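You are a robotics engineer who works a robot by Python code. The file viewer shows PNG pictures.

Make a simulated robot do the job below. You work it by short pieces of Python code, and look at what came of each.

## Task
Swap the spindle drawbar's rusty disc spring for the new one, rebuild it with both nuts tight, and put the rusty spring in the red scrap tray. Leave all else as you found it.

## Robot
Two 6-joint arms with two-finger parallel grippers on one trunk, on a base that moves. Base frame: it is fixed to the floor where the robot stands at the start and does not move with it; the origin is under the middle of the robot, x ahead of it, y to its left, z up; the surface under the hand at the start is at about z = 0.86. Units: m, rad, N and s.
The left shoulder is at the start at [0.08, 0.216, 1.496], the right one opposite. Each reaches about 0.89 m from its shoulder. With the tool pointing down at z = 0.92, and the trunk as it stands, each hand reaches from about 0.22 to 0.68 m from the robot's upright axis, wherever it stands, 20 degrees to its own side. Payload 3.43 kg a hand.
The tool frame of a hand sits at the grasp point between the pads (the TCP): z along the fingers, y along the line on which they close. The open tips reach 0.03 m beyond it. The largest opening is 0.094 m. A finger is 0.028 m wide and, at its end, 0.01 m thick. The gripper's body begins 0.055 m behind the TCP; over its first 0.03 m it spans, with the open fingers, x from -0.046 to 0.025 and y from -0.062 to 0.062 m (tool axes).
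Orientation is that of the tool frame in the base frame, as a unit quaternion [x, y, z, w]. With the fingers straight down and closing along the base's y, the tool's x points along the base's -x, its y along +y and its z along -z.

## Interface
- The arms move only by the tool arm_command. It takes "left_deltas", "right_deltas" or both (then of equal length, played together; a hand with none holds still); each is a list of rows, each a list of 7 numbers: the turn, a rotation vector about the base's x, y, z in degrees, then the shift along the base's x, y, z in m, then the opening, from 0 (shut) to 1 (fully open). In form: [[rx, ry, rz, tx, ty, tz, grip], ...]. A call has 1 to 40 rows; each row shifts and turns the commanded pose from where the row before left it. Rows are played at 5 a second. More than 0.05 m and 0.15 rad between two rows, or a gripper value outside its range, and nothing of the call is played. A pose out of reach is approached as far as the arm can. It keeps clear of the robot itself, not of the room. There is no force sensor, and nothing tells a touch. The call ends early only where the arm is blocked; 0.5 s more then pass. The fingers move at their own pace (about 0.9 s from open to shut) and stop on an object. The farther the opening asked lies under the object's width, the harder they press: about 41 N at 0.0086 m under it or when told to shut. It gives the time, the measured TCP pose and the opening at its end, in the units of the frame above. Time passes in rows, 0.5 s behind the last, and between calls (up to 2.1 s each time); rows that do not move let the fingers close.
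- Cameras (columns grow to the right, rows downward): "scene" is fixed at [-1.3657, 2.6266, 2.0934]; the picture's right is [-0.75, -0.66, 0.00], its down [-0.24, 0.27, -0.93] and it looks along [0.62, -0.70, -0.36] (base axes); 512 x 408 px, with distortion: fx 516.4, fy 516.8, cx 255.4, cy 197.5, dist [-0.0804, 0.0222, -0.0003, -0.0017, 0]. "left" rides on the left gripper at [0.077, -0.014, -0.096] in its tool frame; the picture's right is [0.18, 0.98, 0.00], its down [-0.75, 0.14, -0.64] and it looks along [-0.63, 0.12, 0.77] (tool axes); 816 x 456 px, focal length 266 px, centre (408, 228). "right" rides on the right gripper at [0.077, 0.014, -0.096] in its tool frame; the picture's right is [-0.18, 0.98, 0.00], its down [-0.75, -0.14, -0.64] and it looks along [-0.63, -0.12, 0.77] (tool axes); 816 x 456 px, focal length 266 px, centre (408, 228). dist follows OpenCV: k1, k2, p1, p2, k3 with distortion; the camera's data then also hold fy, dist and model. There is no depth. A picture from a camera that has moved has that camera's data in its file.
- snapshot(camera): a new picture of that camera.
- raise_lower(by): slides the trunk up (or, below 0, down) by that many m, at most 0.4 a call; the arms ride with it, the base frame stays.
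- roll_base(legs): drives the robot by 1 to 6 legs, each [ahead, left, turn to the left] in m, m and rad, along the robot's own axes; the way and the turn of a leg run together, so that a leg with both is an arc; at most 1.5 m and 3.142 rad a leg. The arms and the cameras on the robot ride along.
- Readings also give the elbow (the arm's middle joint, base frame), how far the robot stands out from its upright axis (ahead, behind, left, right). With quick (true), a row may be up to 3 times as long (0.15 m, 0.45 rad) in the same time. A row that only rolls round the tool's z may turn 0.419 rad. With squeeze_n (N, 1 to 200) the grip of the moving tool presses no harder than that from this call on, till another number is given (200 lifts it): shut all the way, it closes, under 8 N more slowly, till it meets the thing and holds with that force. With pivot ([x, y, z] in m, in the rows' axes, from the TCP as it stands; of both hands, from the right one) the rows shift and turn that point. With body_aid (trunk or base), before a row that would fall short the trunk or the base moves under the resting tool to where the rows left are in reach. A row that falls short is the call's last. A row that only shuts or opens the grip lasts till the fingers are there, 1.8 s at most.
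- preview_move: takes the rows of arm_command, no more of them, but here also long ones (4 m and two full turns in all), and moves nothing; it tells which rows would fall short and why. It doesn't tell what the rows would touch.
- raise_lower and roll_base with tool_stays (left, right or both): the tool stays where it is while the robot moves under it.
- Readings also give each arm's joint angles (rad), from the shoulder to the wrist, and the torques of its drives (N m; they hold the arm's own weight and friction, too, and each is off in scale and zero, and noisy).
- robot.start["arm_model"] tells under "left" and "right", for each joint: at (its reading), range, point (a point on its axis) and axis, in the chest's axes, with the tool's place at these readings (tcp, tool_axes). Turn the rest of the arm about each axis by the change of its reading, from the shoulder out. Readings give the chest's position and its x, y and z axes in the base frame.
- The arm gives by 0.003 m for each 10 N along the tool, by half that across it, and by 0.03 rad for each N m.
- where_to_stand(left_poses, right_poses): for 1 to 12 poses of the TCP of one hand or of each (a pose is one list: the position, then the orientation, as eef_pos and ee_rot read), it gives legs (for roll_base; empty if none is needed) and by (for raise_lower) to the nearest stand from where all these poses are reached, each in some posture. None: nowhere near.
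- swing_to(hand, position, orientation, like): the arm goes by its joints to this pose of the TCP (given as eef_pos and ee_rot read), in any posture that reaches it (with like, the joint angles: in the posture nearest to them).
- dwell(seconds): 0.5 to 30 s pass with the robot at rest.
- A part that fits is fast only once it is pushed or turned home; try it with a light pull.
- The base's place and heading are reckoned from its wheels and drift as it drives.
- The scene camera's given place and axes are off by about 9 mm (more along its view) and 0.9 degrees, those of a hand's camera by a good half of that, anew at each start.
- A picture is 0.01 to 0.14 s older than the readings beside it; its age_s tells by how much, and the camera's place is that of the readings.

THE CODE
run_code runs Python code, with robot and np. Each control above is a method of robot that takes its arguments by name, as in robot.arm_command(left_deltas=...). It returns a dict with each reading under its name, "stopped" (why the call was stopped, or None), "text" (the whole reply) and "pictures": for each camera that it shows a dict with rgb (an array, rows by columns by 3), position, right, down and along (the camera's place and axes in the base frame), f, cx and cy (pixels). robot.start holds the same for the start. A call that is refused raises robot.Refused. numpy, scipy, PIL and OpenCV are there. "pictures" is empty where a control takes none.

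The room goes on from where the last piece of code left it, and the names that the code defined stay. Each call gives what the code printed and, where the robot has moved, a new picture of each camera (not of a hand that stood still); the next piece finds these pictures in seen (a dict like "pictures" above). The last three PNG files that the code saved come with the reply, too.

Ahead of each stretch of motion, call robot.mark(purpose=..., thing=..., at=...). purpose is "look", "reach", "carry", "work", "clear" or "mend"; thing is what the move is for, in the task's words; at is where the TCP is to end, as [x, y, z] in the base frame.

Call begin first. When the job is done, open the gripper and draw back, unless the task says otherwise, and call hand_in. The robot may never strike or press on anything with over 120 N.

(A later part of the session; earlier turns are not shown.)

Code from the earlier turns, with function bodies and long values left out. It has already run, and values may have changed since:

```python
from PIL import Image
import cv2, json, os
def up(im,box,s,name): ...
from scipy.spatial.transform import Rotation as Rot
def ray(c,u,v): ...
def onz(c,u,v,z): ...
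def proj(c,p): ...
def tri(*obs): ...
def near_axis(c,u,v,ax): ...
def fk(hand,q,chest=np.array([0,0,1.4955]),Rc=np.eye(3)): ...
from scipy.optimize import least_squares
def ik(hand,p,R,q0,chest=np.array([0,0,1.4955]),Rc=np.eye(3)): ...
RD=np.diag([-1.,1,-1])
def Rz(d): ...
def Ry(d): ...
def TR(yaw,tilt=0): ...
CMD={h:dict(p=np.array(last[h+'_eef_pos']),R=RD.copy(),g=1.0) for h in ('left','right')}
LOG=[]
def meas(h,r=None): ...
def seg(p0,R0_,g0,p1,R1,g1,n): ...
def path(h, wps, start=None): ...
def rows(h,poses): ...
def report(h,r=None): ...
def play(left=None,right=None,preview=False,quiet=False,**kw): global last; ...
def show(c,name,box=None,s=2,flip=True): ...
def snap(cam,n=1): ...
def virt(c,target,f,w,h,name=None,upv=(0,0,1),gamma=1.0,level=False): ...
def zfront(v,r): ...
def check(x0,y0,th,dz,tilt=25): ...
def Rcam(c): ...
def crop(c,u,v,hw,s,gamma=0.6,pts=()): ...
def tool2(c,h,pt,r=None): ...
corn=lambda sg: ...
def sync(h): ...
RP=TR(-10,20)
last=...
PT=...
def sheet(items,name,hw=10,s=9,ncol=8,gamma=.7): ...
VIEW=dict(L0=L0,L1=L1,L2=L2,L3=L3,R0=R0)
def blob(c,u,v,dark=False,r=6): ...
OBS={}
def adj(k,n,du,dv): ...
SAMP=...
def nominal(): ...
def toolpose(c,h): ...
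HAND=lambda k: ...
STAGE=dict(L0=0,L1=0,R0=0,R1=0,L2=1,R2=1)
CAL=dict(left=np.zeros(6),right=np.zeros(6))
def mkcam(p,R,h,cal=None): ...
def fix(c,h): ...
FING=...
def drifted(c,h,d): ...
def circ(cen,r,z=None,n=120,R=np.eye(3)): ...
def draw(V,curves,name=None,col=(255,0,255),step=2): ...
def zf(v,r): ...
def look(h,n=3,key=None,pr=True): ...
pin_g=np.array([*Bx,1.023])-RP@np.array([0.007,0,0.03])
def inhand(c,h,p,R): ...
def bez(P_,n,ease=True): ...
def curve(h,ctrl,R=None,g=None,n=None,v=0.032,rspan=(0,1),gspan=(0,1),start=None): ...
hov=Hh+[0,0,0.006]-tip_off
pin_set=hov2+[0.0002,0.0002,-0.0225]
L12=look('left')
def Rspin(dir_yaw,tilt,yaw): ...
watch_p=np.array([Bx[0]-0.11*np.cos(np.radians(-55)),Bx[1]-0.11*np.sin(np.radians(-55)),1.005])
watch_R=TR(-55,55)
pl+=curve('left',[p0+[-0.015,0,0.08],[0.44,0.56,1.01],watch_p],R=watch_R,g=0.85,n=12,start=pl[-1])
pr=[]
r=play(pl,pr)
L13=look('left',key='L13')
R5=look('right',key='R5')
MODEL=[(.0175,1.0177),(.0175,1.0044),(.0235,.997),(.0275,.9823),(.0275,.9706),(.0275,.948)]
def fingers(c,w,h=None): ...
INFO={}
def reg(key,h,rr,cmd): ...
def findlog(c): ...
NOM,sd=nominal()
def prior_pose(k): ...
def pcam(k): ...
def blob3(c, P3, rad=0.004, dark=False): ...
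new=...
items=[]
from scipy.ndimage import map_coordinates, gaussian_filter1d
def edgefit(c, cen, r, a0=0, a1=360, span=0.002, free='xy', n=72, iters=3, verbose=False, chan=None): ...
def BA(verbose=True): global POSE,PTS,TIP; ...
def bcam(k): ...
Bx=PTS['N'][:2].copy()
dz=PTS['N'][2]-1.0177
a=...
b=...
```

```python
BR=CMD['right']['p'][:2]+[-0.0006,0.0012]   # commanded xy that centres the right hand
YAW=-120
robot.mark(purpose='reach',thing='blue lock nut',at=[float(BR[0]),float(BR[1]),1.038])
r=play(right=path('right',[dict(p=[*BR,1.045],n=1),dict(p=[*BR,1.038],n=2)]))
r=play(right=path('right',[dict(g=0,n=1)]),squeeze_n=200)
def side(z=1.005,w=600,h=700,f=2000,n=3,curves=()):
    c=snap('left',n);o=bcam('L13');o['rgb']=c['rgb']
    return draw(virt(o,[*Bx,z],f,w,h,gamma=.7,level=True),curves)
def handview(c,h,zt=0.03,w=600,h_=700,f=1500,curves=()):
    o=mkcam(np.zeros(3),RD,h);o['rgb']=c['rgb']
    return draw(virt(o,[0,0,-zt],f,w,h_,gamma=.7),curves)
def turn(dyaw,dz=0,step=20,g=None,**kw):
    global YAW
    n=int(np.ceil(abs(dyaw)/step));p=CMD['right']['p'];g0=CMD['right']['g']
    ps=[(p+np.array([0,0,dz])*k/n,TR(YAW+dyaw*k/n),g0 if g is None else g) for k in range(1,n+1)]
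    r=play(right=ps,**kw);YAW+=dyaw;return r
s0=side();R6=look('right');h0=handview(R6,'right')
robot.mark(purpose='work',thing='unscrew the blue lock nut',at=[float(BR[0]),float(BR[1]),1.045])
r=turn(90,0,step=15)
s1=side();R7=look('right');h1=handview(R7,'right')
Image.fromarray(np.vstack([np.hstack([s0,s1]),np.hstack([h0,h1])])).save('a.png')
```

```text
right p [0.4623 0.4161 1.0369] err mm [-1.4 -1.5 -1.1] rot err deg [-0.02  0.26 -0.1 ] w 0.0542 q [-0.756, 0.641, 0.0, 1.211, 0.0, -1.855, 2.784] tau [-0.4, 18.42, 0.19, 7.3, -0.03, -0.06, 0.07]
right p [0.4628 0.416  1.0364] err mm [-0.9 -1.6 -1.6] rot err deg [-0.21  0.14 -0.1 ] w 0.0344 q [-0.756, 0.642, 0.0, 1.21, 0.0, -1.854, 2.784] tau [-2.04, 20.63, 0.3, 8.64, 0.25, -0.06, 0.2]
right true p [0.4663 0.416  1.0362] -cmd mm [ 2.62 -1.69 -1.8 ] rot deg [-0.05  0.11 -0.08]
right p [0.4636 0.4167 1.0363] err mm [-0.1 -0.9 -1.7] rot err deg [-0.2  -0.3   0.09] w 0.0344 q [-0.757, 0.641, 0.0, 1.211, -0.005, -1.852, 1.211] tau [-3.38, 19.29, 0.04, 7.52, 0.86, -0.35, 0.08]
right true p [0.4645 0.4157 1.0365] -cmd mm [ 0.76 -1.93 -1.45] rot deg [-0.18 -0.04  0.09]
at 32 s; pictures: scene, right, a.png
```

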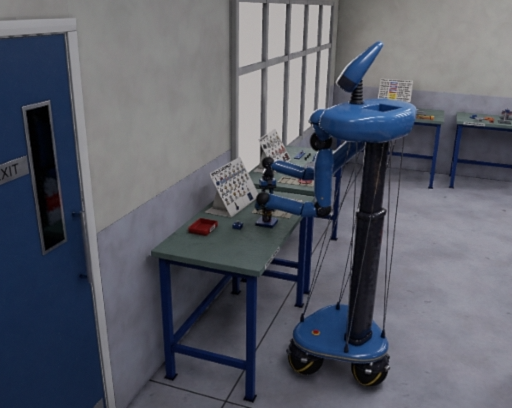

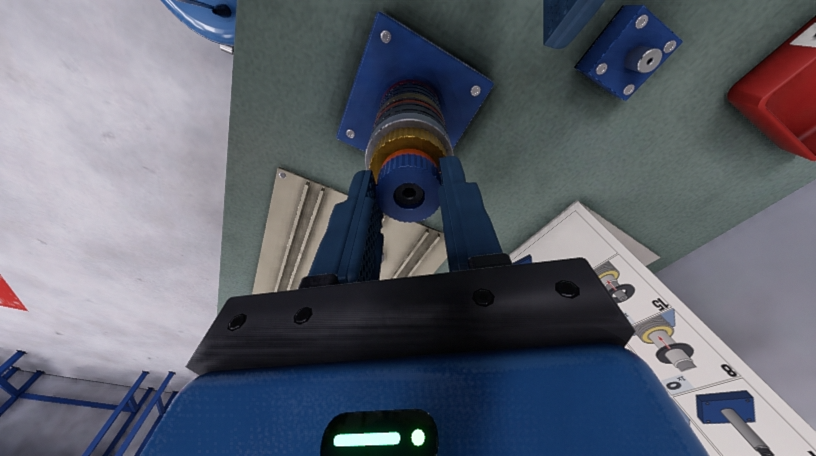

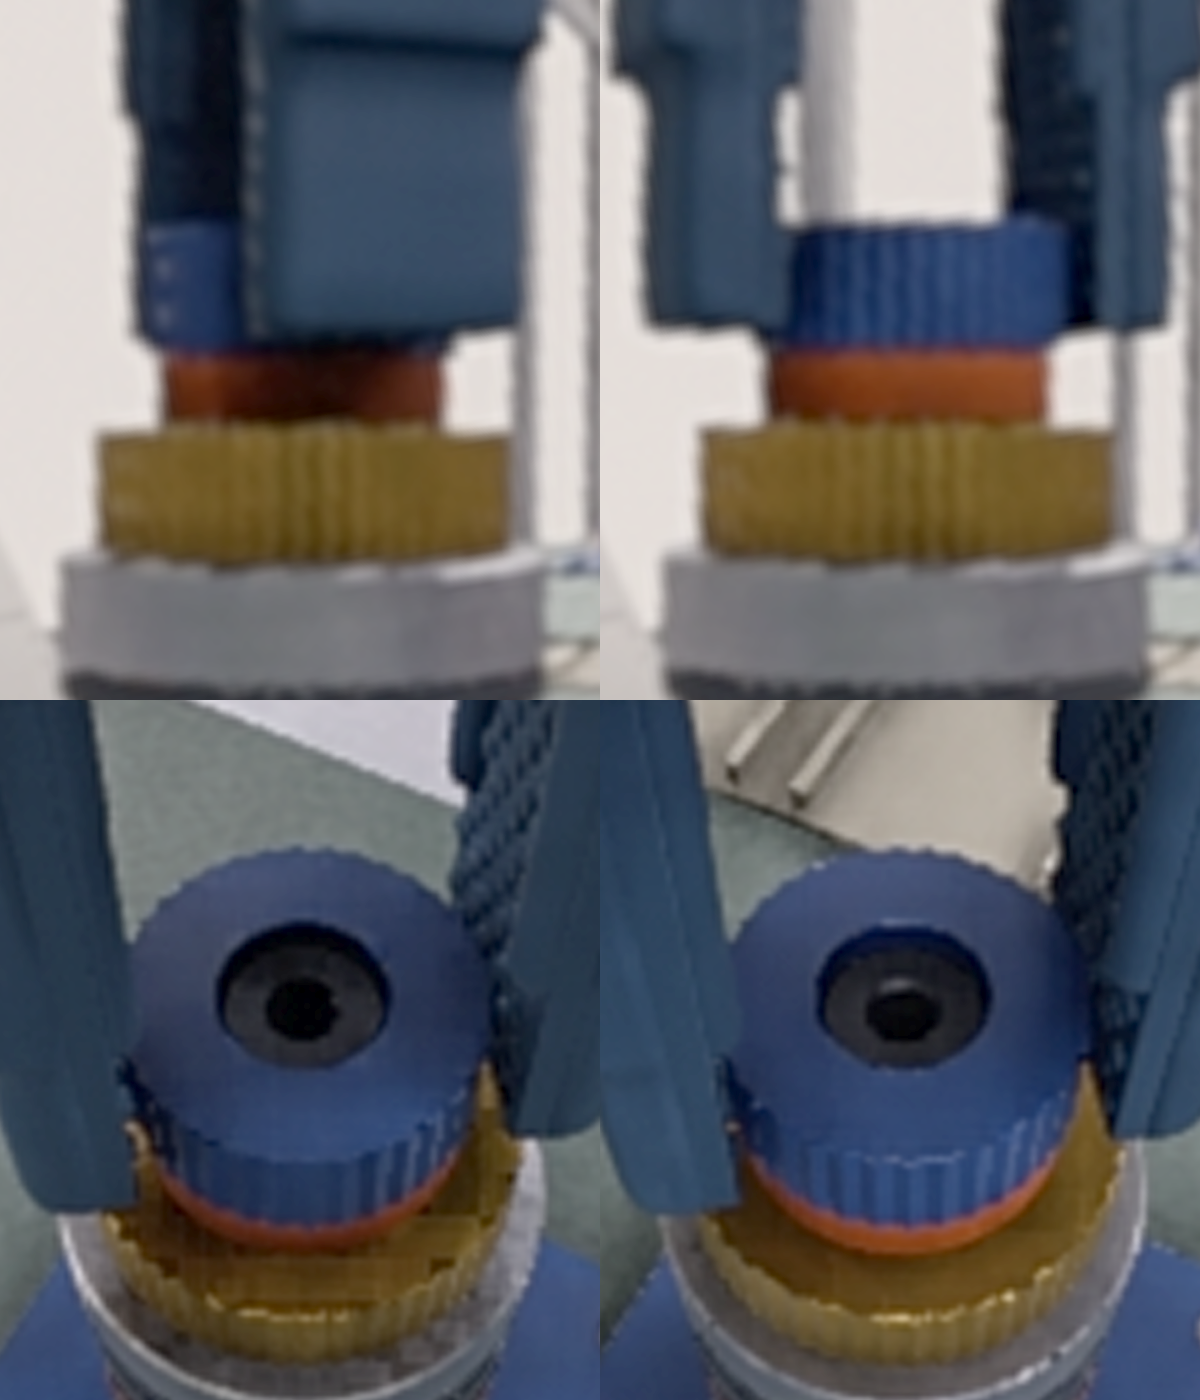

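```python
BR=BR+[0.0003,-0.0004]
def turn(dyaw,dz=0,step=20,g=None,xy=None,**kw):
    global YAW
    n=int(np.ceil(abs(dyaw)/step));p=CMD['right']['p'];g0=CMD['right']['g']
    d=np.array([0,0,dz],float)
    if xy is not None: d[:2]=np.array(xy)-p[:2]
    ps=[(p+d*k/n,TR(YAW+dyaw*k/n),g0 if g is None else g) for k in range(1,n+1)]
    r=play(right=ps,**kw);YAW+=dyaw;return r
try:
    r=turn(235,0.002,step=20,xy=BR)
except robot.Refused as e:
    print('refused',e)
s2=side();R8=look('right');h2=handview(R8,'right')
Image.fromarray(np.vstack([np.hstack([s1,s2]),np.hstack([h1,h2])])).save('a.png')
```

```text
right p [0.464  0.4154 1.0385] err mm [-0.  -1.8 -1.5] rot err deg [-0.14  0.09 -0.04] w 0.0344 q [-0.756, 0.642, 0.0, 1.213, 0.002, -1.859, -2.889] tau [-1.32, 23.14, 0.24, 9.03, 0.38, 0.11, 0.06]
right true p [0.4649 0.415  1.0371] -cmd mm [ 0.83 -2.22 -2.89] rot deg [0.02 0.21 0.04]
at 35 s; pictures: scene, right, a.png
```

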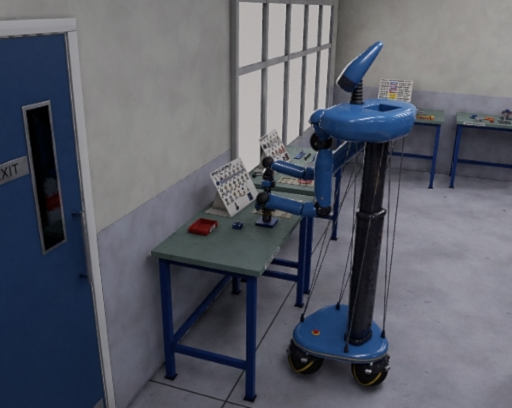

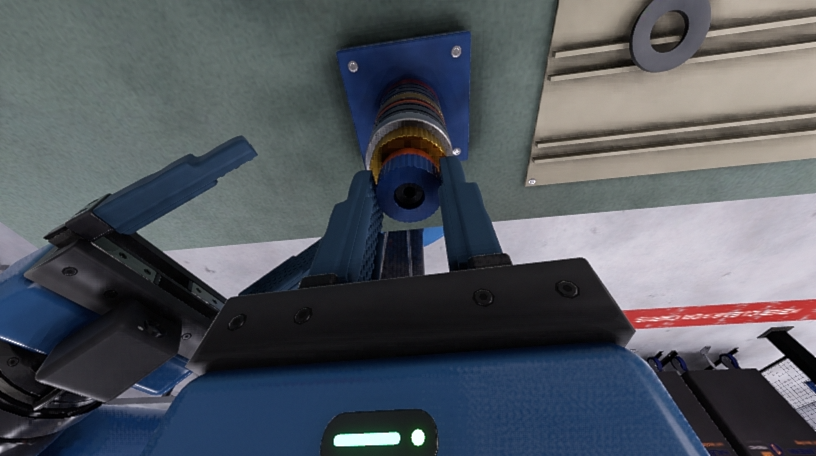

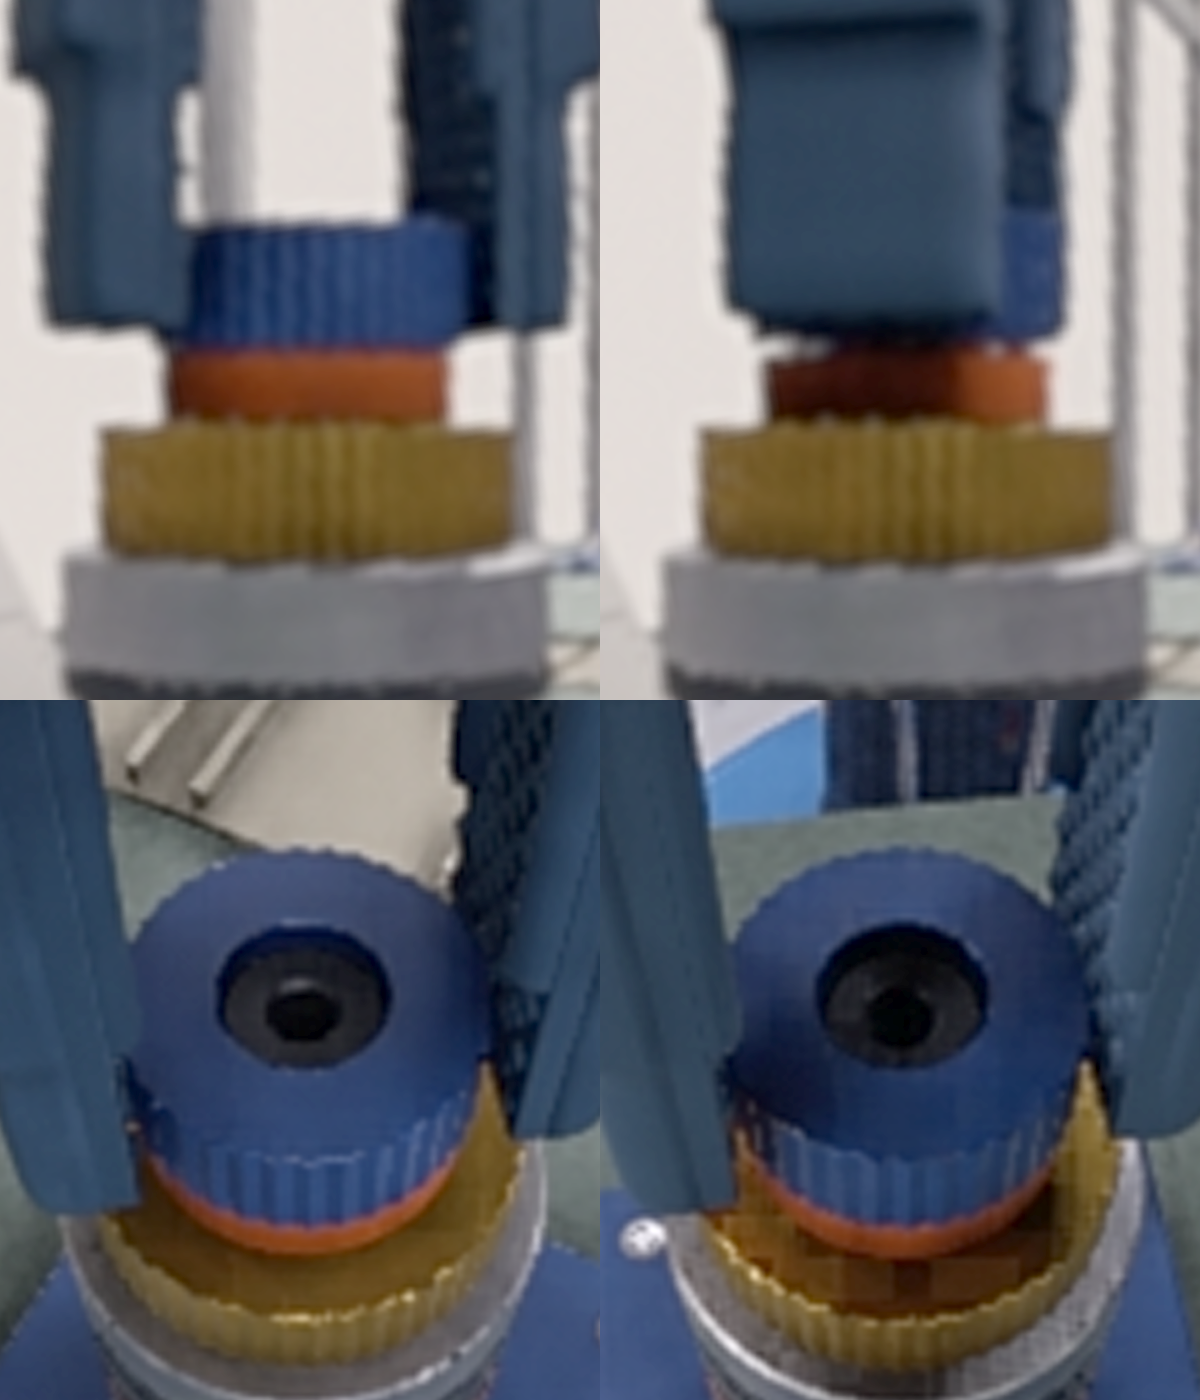

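```python
Y0,Y1=-127.,207.
def stroke(z_grip,dz,ya,yb,gopen,xy=None,quiet=False):
    # open, wind to ya at z_grip, shut, turn to yb while moving dz
    global YAW
    p=CMD['right']['p'].copy();xy=BR if xy is None else xy
    ps=[(p,TR(YAW),gopen)];pg=np.array([*xy,z_grip])
    n=int(np.ceil(abs(ya-YAW)/23.9))
    ps+=[(p+(pg-p)*k/n,TR(YAW+(ya-YAW)*k/n),gopen) for k in range(1,n+1)]
    ps+=[(pg,TR(ya),gopen),(pg,TR(ya),0)]
    n=int(np.ceil(abs(yb-ya)/23.9))
    ps+=[(pg+np.array([0,0,dz*k/n]),TR(ya+(yb-ya)*k/n),0) for k in range(1,n+1)]
    r=play(right=ps,quiet=quiet);YAW=yb;return r
nb=325/360
r=stroke(1.038+0.0015,0.0028,Y0,Y1,0.5);nb+=334/360
s3=side();R9=look('right');h3=handview(R9,'right')
Image.fromarray(np.vstack([np.hstack([s2,s3]),np.hstack([h2,h3])])).save('a.png')
```

```text
right p [0.463  0.4166 1.0434] err mm [-1.  -0.6  1.1] rot err deg [0.08 0.14 0.29] w 0.0351 q [-0.756, 0.644, 0.0, 1.223, 0.002, -1.869, -2.927] tau [-1.75, 19.53, 0.18, 7.74, 0.35, -0.49, 0.03]
right true p [0.4652 0.4158 1.0413] -cmd mm [ 1.13 -1.44 -0.97] rot deg [0.12 0.18 0.1 ]
at 43 s; pictures: scene, right, a.png
```

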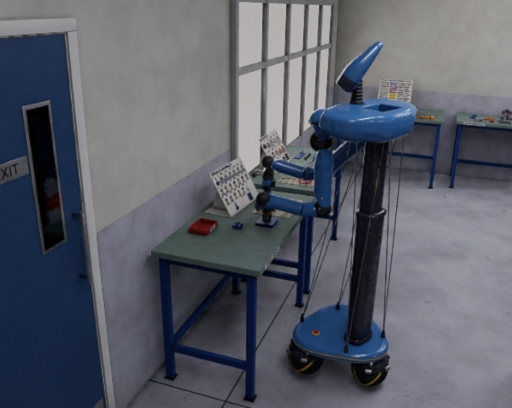

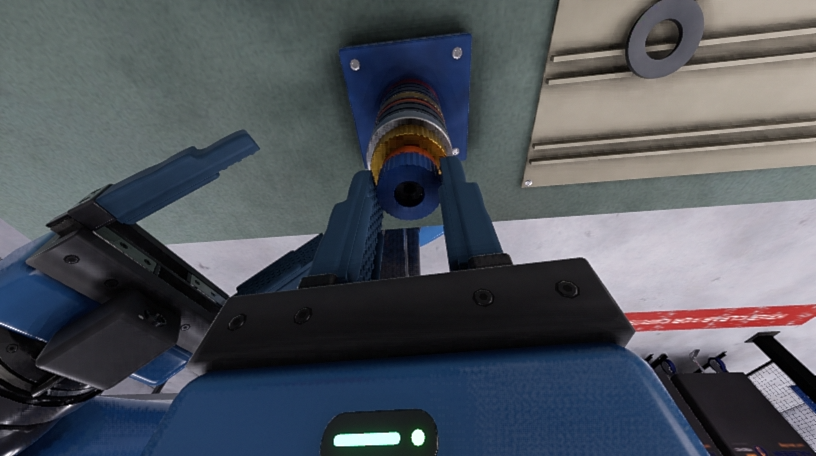

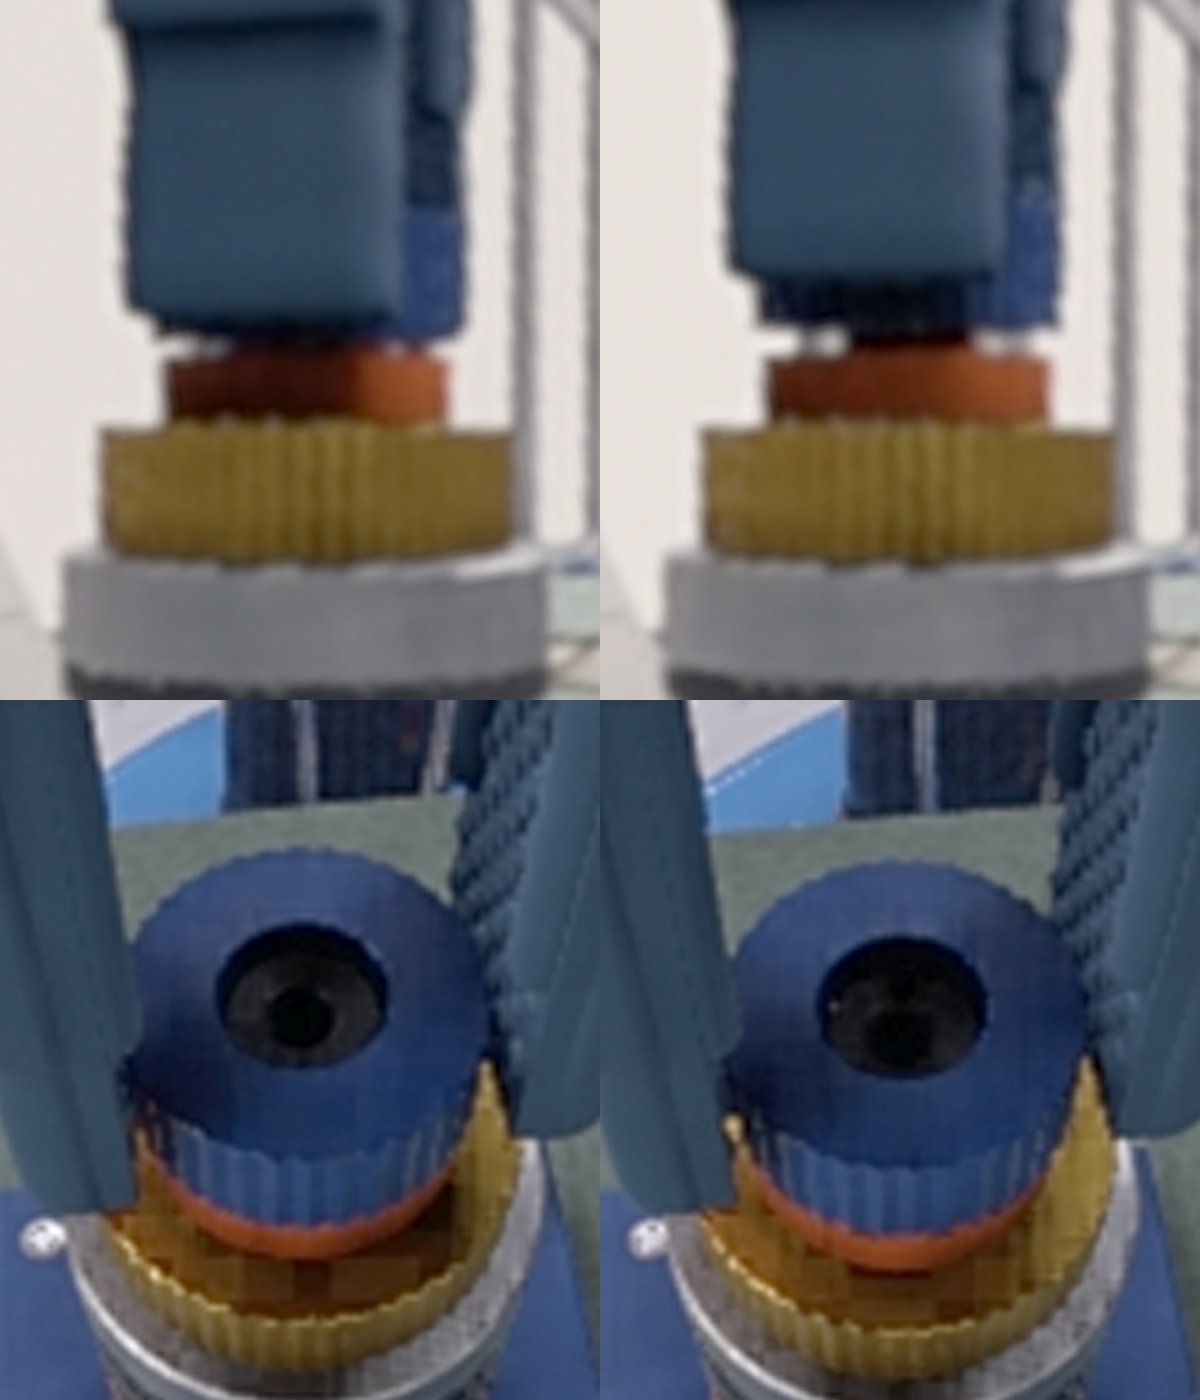

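```python
r=play(right=path('right',[dict(p=CMD['right']['p']+[0,0,0.003],n=2)]))
s4=side();R10=look('right');h4=handview(R10,'right')
Image.fromarray(np.vstack([np.hstack([s3,s4]),np.hstack([h3,h4])])).save('a.png')
```

```text
right p [0.463  0.4167 1.0434] err mm [-1.  -0.5 -1.9] rot err deg [0.06 0.25 0.29] w 0.0351 q [-0.756, 0.644, 0.0, 1.223, 0.002, -1.869, -2.927] tau [-1.6, 23.01, -0.04, 9.01, 0.37, -0.05, 0.16]
right true p [0.4652 0.4159 1.0414] -cmd mm [ 1.19 -1.4  -3.94] rot deg [0.07 0.26 0.08]
at 43 s; pictures: scene, a.png
```

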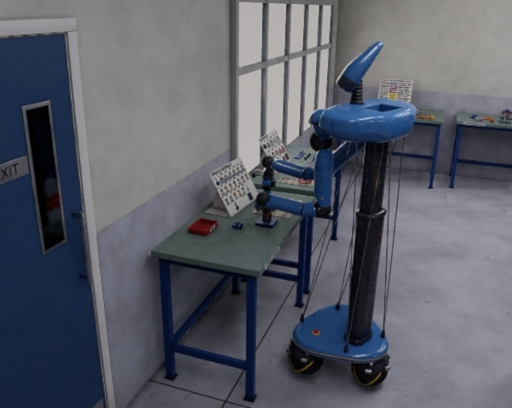

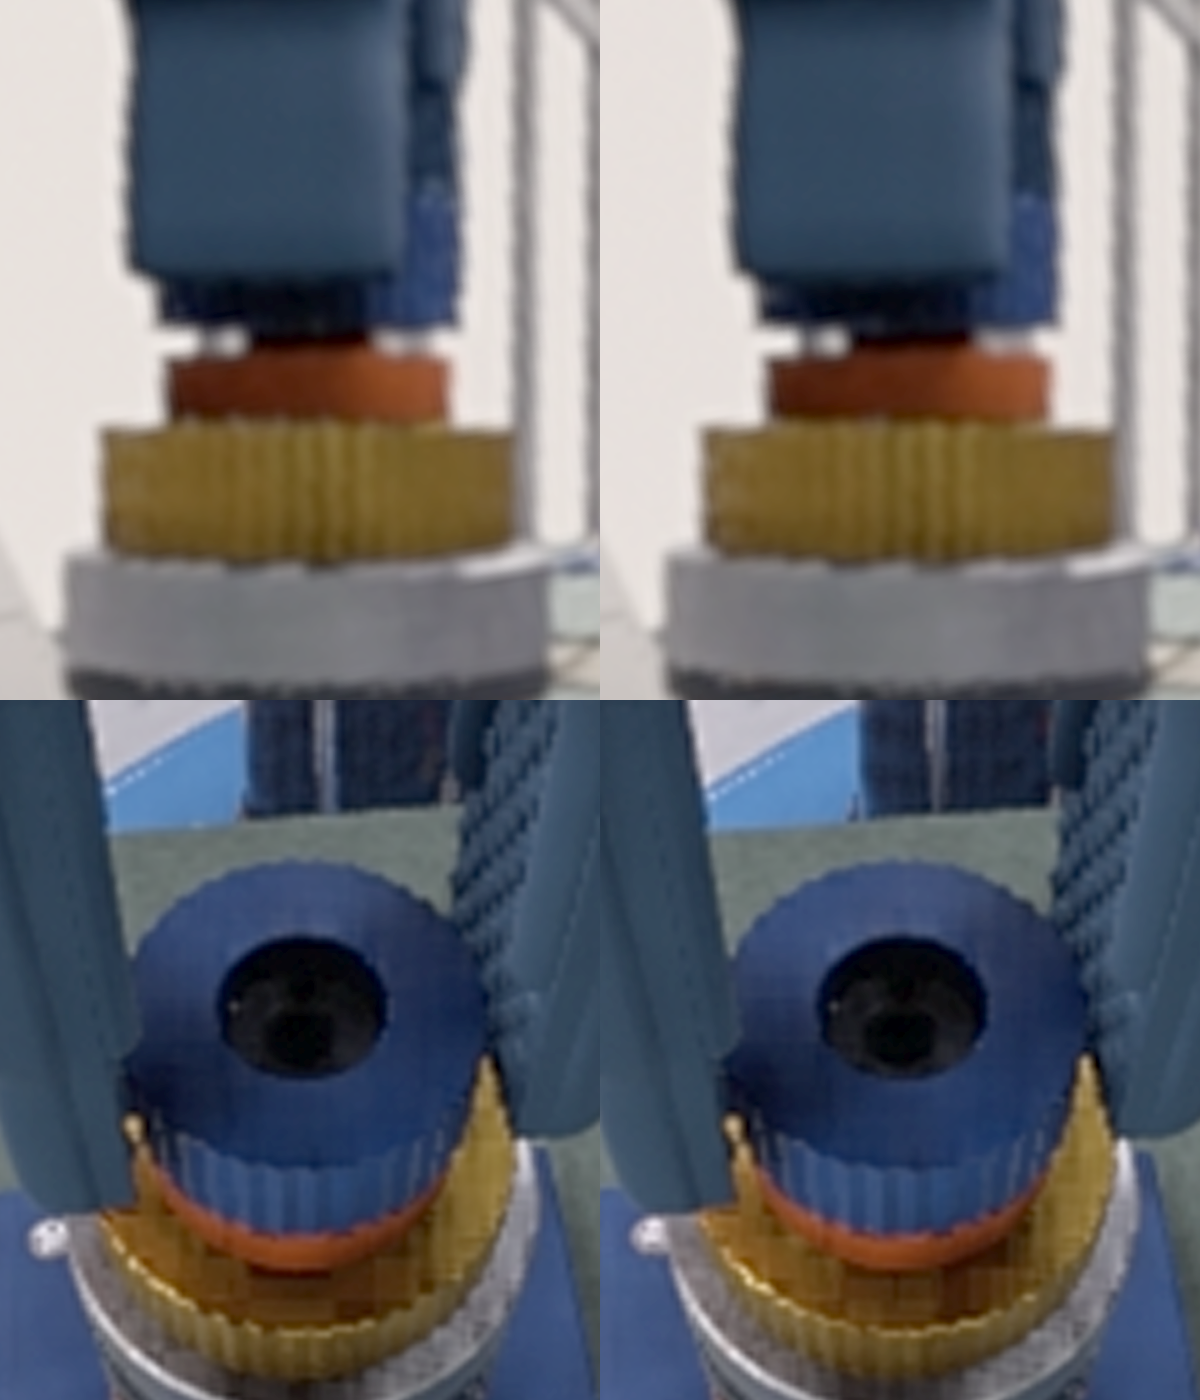

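```python
def gap(im,x0,x1,y0,y1):
    pr_=im[y0:y1,x0:x1].astype(float).mean(1)[:,1];lo=np.percentile(pr_,10);w=np.clip((pr_-lo)/(228-lo),0,1)
    w[w<.2]=0
    return w.sum()*0.2335/2000*1e3
print([round(gap(s,405,440,280,390),2) for s in (s1,s2,s3,s4)])
rise=2.8;ims=[s4]
for i in range(2):
    r=stroke(1.0372+rise/1e3,0.0042,Y0,Y1,0.5);nb+=334/360
    s=side();ims.append(s);g_=gap(s,405,440,240,390);print('turns',nb,'gap',g_)
    d=g_-rise;rise=g_
    if d>2.1 or d<0.8 or r['stopped']: break
Image.fromarray(np.hstack([x[:,80:520] for x in ims])).save('a.png')
```

```text
[np.float64(0.0), np.float64(0.39), np.float64(1.64), np.float64(1.6)]
right p [0.463  0.4166 1.043 ] err mm [-1.  -0.6 -1.2] rot err deg [0.17 0.28 0.29] w 0.0346 q [-0.754, 0.644, 0.0, 1.222, 0.003, -1.868, -2.927] tau [-1.31, 24.52, 0.13, 9.78, 0.03, 0.2, 0.05]
turns 2.7583333333333337 gap 2.305780572705194
at 51 s; pictures: scene, a.png
```

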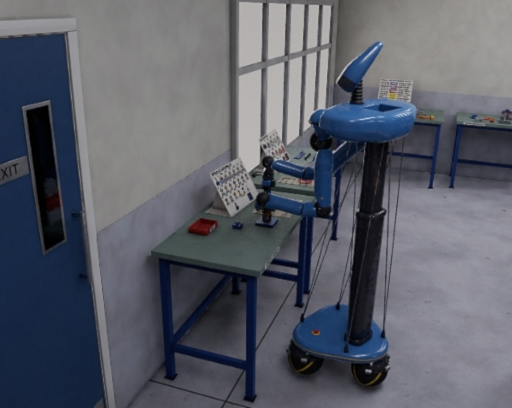

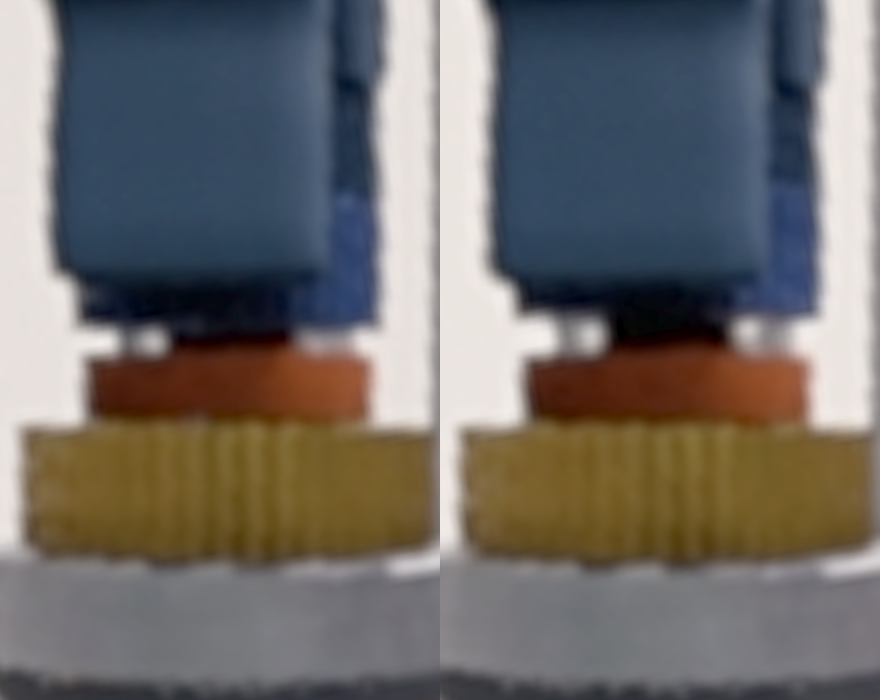

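```python
def blue_bot(im,x0=420,x1=448):
    a=im[:420,x0:x1].astype(float).mean(1);pr_=a[:,2]-a[:,0];j=np.argmax(gaussian_filter1d(pr_,15));m=np.median(pr_[j-15:j+15])
    k=j+np.argmax(pr_[j:]<m/2);return (351-k)*0.113
print([round(blue_bot(s_),2) for s_ in (s1,s2,s3,s4,s)])
rise=nb*1.5;prev=blue_bot(s);ims=[s]
for i in range(3):
    r=stroke(1.0378+rise/1e3,0.0040,Y0,Y1,0.5);nb+=334/360
    s=side();ims.append(s);g_=blue_bot(s);print('turns',nb,'edge',g_)
    d=g_-prev;prev=g_;rise=nb*1.5
    if d>2.1 or d<0.7 or r['stopped'] or r['right_joint torques'][1]<22.3: break
Image.fromarray(np.hstack([x[:,100:500] for x in ims])).save('a.png')
```

```text
[np.float64(1.13), np.float64(1.81), np.float64(3.16), np.float64(3.16), np.float64(4.41)]
right p [0.4626 0.4159 1.0441] err mm [-1.4 -1.3 -1.8] rot err deg [0.17 0.28 0.29] w 0.0347 q [-0.754, 0.644, 0.0, 1.227, 0.003, -1.873, -2.927] tau [-0.17, 22.85, 0.2, 8.82, -0.13, -0.02, 0.08]
turns 3.686111111111112 edge 5.763
right p [0.4635 0.4172 1.0471] err mm [-0.5 -0.  -0.2] rot err deg [ 0.03 -0.11  0.29] w 0.0346 q [-0.756, 0.648, 0.0, 1.23, 0.0, -1.88, -2.93] tau [-0.35, 19.28, 0.05, 7.08, -0.05, -0.07, 0.13]
turns 4.61388888888889 edge 10.509
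at 66 s; pictures: scene, right, a.png
```

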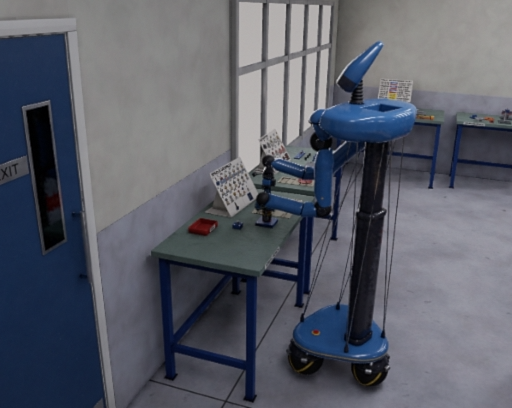

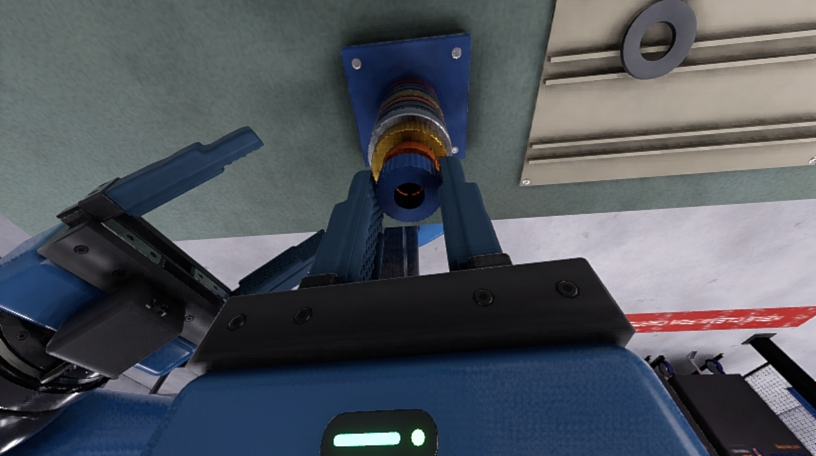

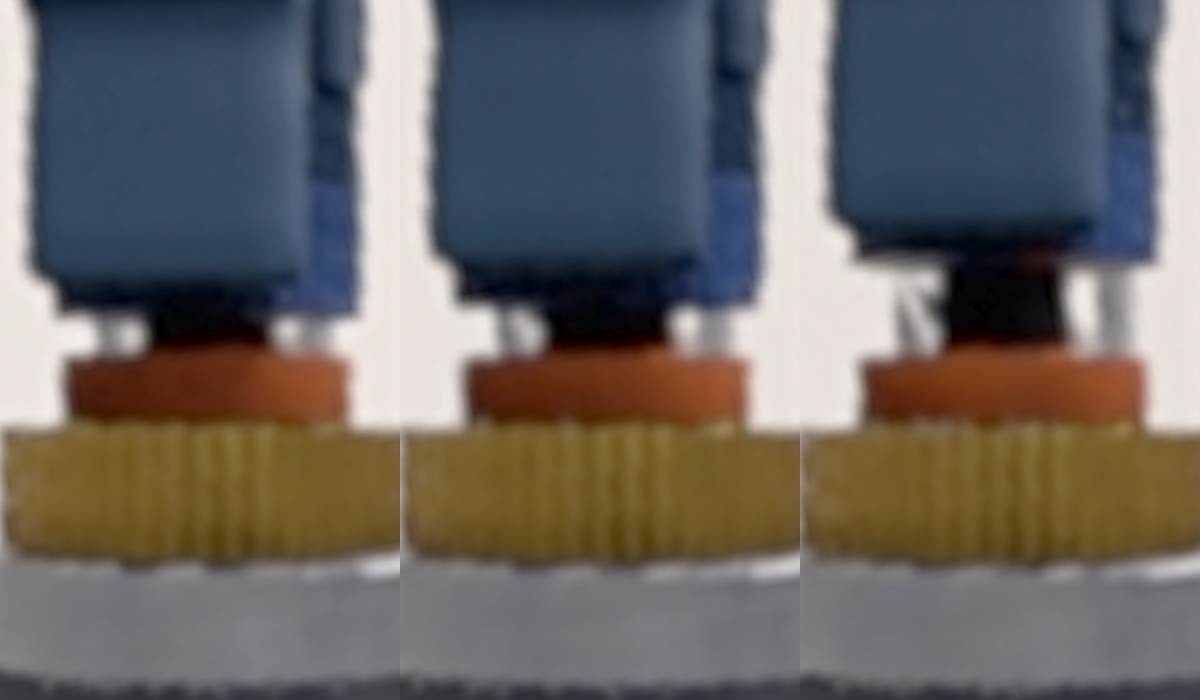

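```python
def keep(key,h,n=3):
    c=look(h,n,key=key);reg(key,h,last,(CMD[h]['p'].copy(),CMD[h]['R'].copy()));return c
R11=keep('R11','right');blue_ref=dict(p=CMD['right']['p'].copy(),yaw=YAW,img=R11,side=s)
VIEW['R7']=R7['raw'];reg('R7','right',findlog(R7['raw']),None)
VIEW['R8']=R8['raw'];reg('R8','right',findlog(R8['raw']),None)
items=[]
for k,ns in {'R11':['C','D'],'R7':['A','B','C','h1','h2','h3','h4']}.items():
    c=pcam(k)
    for n in ns: OBS[k,n]=blob3(c,PTS[n],.0042);items.append((k+n,c,OBS[k,n]))
for k,n,uv in [('R11','t1',(526,182.5)),('R11','t4',(812,160)),('R7','t1',(283,174.5)),('R11','A',(455,149.5))]:
    OBS[k,n]=uv;items.append((k+n,VIEW[k],uv))
sheet(items,'b.png',hw=12,s=8,ncol=7)
e1=(PTS['t3']-PTS['t1']);e1/=np.linalg.norm(e1);e2=np.cross([0,0,1],e1);print(np.degrees(np.arctan2(e1[1],e1[0])))
def topview(c,z,u0=-.03,u1=.27,v0=-.34,v1=.03,s=4e-4,org=None):
    org=PTS['t1'] if org is None else org
    Vv,Uu=np.meshgrid(np.arange(v1,v0,-s),np.arange(u1,u0,-s))
    Pw=org+Uu[...,None]*e1+Vv[...,None]*e2;Pw[...,2]=z
    uv=proj(c,Pw).astype(np.float32);o=cv2.remap(c['rgb'],uv[...,0],uv[...,1],cv2.INTER_CUBIC)
    for u in np.arange(0,u1,.05): cv2.putText(o,'%.2f'%u,(0,int((u1-u)/s)),0,.4,(255,0,0));cv2.line(o,(0,int((u1-u)/s)),(50,int((u1-u)/s)),(255,0,0))
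    for v in np.arange(0,v0,-.05): cv2.putText(o,'%.2f'%v,(int((v1-v)/s),12),0,.4,(255,0,0))
    return o
Image.fromarray(np.hstack([topview(bcam('R5'),.869,s=4.6e-4),topview(pcam('R11'),.869,s=4.6e-4)])).save('a.png')
```

```text
right true p [0.4646 0.4168 1.0469] -cmd mm [ 0.59 -0.41 -0.39] rot deg [ 0.   -0.    0.46]
21.226959868537254
at 66 s; pictures: b.png, a.png
```

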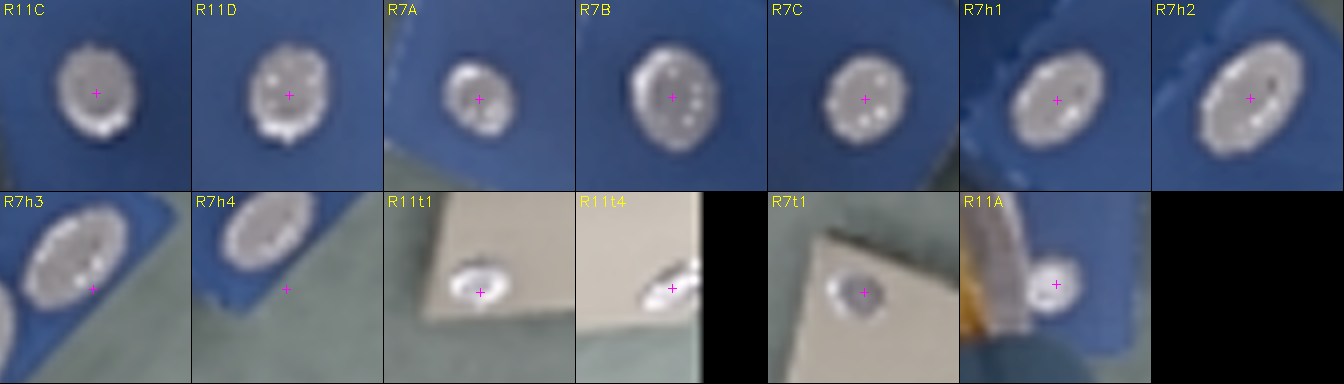

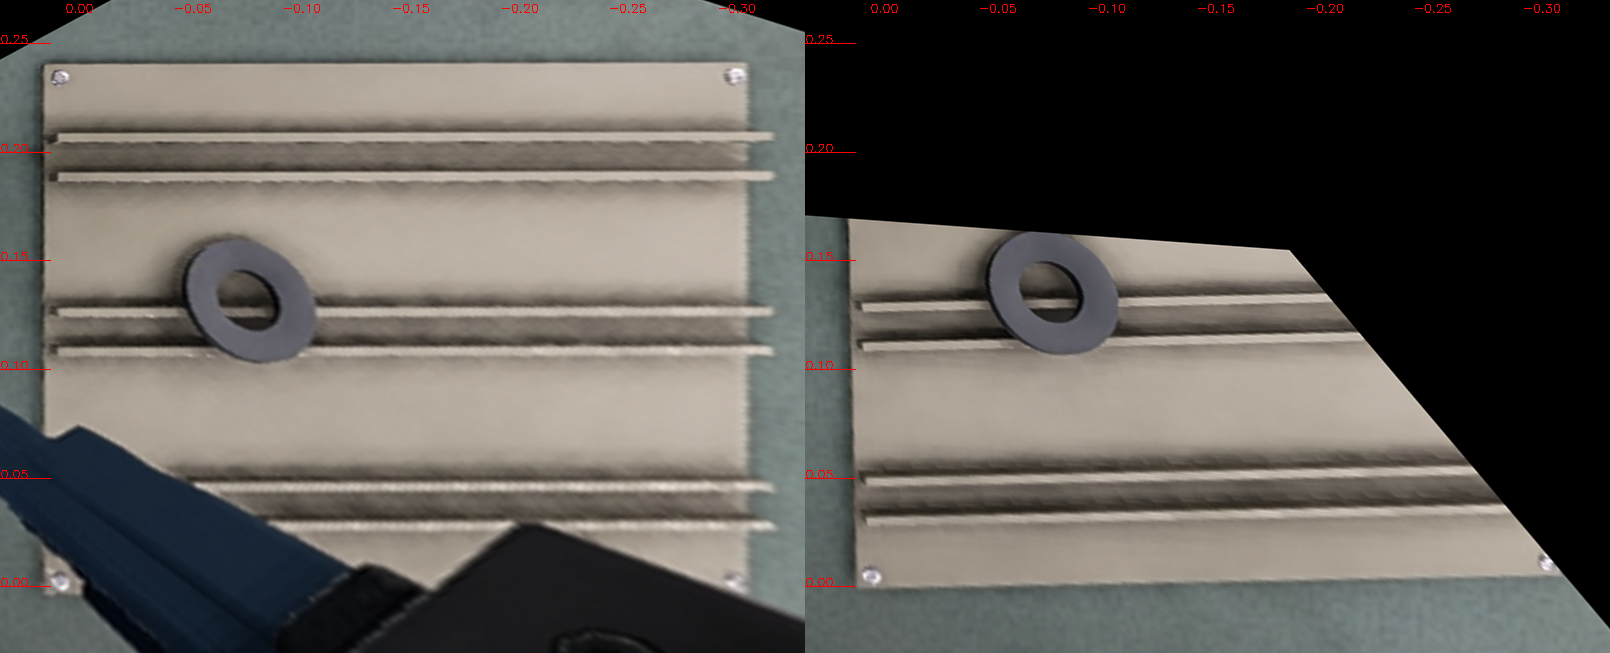

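```python
adj('R7','h3',-2.1,-3.8);adj('R7','h4',-2.3,-7.4);adj('R11','t1',-.1,-.8);adj('R7','t1',-.8,.1);adj('R11','A',-.3,0);del OBS['R11','t4']
for k,c0 in (('R7',1.0185),):
    pass
NOM,sd=nominal()
BA()
for k in ('R5','R7','R11'):
    p,R,_=prior_pose(k);print(k,'BA-prior',np.round((POSE[k][0]-p)*1e3,2),np.round(Rot.from_matrix(POSE[k][1]@R.T).as_rotvec(degrees=True),2))
e1=(PTS['t3']-PTS['t1']);e1/=np.linalg.norm(e1);e2=np.cross([0,0,1],e1)
Image.fromarray(np.hstack([topview(bcam('R5'),.873,s=4.6e-4),topview(bcam('R11'),.873,s=4.6e-4)])).save('a.png')
```

```text
left [-3.16 -1.37  1.04 -4.37  3.   -7.86] +- [0.51 0.33 0.75 2.   1.78 1.51]
right [-0.51 -0.06 -3.09  0.96 -4.93 -5.3 ] +- [0.66 0.48 0.91 2.75 2.58 2.19]
drift [ 0.0002 -0.0043 -0.0023 -0.0016 -0.0006 -0.0023] tip [0.0135 0.0008 0.03   0.0001] [0.0002 0.0003 0.0011 0.0005]
A [0.4401 0.3611 0.8799] [0.43 0.44 0.74]
B [0.4084 0.4411 0.8799] [0.43 0.41 0.73]
C [0.4883 0.4728 0.8799] [0.38 0.33 0.73]
D [0.5199 0.3928 0.8799] [0.4  0.41 0.74]
H [0.5499 0.5801 0.8851] [0.57 0.46 0.78]
N [0.4642 0.417  1.018 ] [0.38 0.37 0.81]
T [0.4643 0.417  1.0379] [0.46 0.42 0.78]
h1 [0.5402 0.5579 0.8861] [0.54 0.41 0.77]
h2 [0.5278 0.5896 0.8861] [0.55 0.46 0.77]
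h3 [0.5595 0.6021 0.8861] [0.63 0.51 0.78]
h4 [0.572  0.5704 0.8861] [0.63 0.47 0.77]
t1 [0.4215 0.2586 0.8639] [0.77 0.9  1.  ]
t2 [0.7564 0.051  0.8639] [1.59 1.61 1.  ]
t3 [0.6411 0.3447 0.8639] [0.73 0.7  0.99]
t4 [ 0.5372 -0.0358  0.8639] [1.23 1.43 1.  ]
L12 pose-cmd [0.65 0.27 0.44] [ 0.07 -0.    0.09]
L13 pose-cmd [ 0.82 -0.58 -0.7 ] [0.17 0.26 0.37]
L4 pose-cmd [ 0.48  0.38 -0.17] [ 0.02 -0.01  0.08]
L8 pose-cmd [ 0.46 -0.5  -0.34] [ 0.01 -0.12  0.05]
L9 pose-cmd [-0.49  0.59 -0.22] [ 0.01 -0.1   0.04]
R11 pose-cmd [-0.24  0.15 -0.02] [-0.    0.    0.02]
R5 pose-cmd [ 0.27 -0.72 -1.03] [-0.01  0.14  0.07]
{('R7', 't1'): [-0.8, 0.2], ('right', 0.094, -1, 1): [0.2, -1.5]} cost 41.09837238279697
R5 BA-prior [ 0.07 -0.17 -0.26] [ 0.04 -0.02  0.27]
R7 BA-prior [1.16 0.23 0.52] [ 0.01 -0.04 -1.18]
R11 BA-prior [-0.09  0.2   0.08] [ 0.02  0.01 -0.45]
at 66 s; pictures: a.png
```

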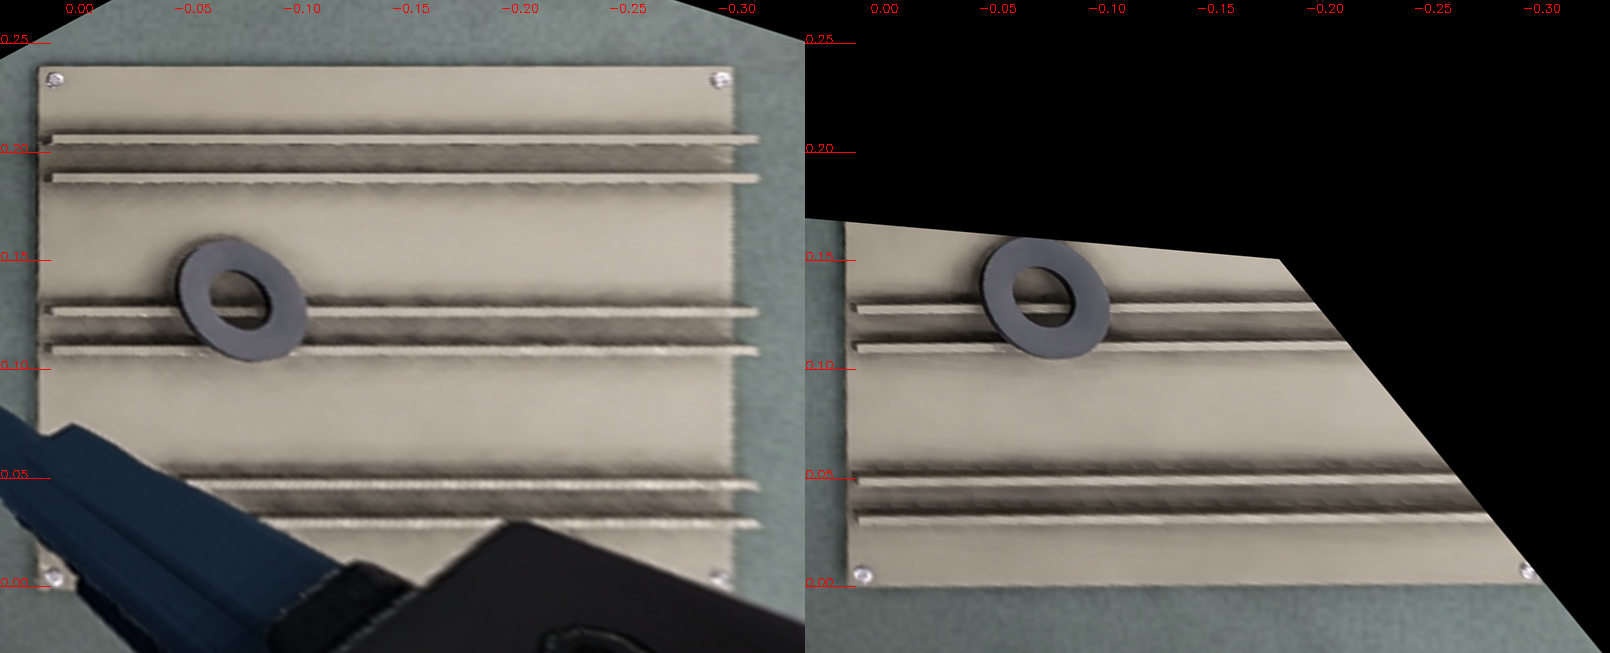

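```python
def trayp(u,v,z): 
    p=PTS['t1']+u*e1+v*e2;p[2]=z;return p
def ycurve(ctrl,yaw,g=None,n=None,v=0.03,start=None,yspan=(0,1),gspan=(0,1),y0=None):
    # right hand, tool vertical, yaw unwrapped
    y0=YAW if y0 is None else y0
    p0,_,g0=start or (CMD['right']['p'],None,CMD['right']['g']);g=g0 if g is None else g
    if n is None:
        pts,_=bez([p0]+list(ctrl),50,False);Ln=np.linalg.norm(np.diff([p0]+pts,axis=0),axis=1).sum()
        n=int(max(2,np.ceil(Ln/v),np.ceil(abs(yaw-y0)/8.4/(yspan[1]-yspan[0]))))
    pts,k=bez([p0]+list(ctrl),n);u=np.arange(1,n+1)/n
    fr=np.clip((u-yspan[0])/(yspan[1]-yspan[0]),0,1);fg=np.clip((u-gspan[0])/(gspan[1]-gspan[0]),0,1)
    return [(p,TR(y0+(yaw-y0)*a),g0+(g-g0)*b) for p,a,b in zip(pts,fr,fg)]
def safe(left=None,right=None,**kw):
    d={h:list(x) for h,x in (('left',left),('right',right)) if x};n=max(len(x) for x in d.values())
    for h in d: d[h]+=[d[h][-1]]*(n-len(d[h]))
    pv=robot.preview_move(**{h+'_deltas':rows(h,d[h]) for h in d})
    if 'every row is in reach' not in pv['text']: raise RuntimeError(pv['text'])
    return play(left,right,**kw)
blue_set=trayp(.038,-.22,.9028);print(blue_set)
robot.mark(purpose='carry',thing='blue lock nut to the parts tray',at=list(map(float,blue_set)))
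pr=path('right',[dict(p=[*BR,1.060],n=2)])
pr+=ycurve([[0.475,0.33,1.065],[blue_set[0],blue_set[1],1.0],blue_set+[0,0,.012]],150,start=pr[-1])
pr+=path('right',[dict(p=blue_set+[0,0,.004],n=1),dict(p=blue_set,n=2)],start=pr[-1])
r=safe(right=pr);YAW=150
R12=keep('R12','right')
sb=side(z=1.0,w=700,h=700,curves=[circ(Bx,.008,1.016)])
Vt=virt(pcam('R12'),trayp(.038,-.22,.875),1500,700,700,gamma=.7)
Image.fromarray(np.hstack([sb,draw(Vt,[np.array([trayp(u,v,.8712) for v in np.linspace(-.28,-.16,80)]) for u in (.029,.047)]+[circ(trayp(.038,-.22,.8712),.0175)])])).save('a.png')
```

```text
[0.5372 0.0676 0.9028]
right p [0.5362 0.0672 0.9048] err mm [-1.  -0.4  2. ] rot err deg [0.36 0.02 0.09] w 0.0346 q [-0.079, 0.445, 0.0, 1.124, 0.003, -1.571, -2.608] tau [-0.66, 15.76, 0.08, 6.39, -0.03, 0.08, 0.14]
right true p [0.537  0.0679 0.9052] -cmd mm [-0.25  0.23  2.36] rot deg [0.32 0.11 0.14]
at 71 s; pictures: scene, right, a.png
```

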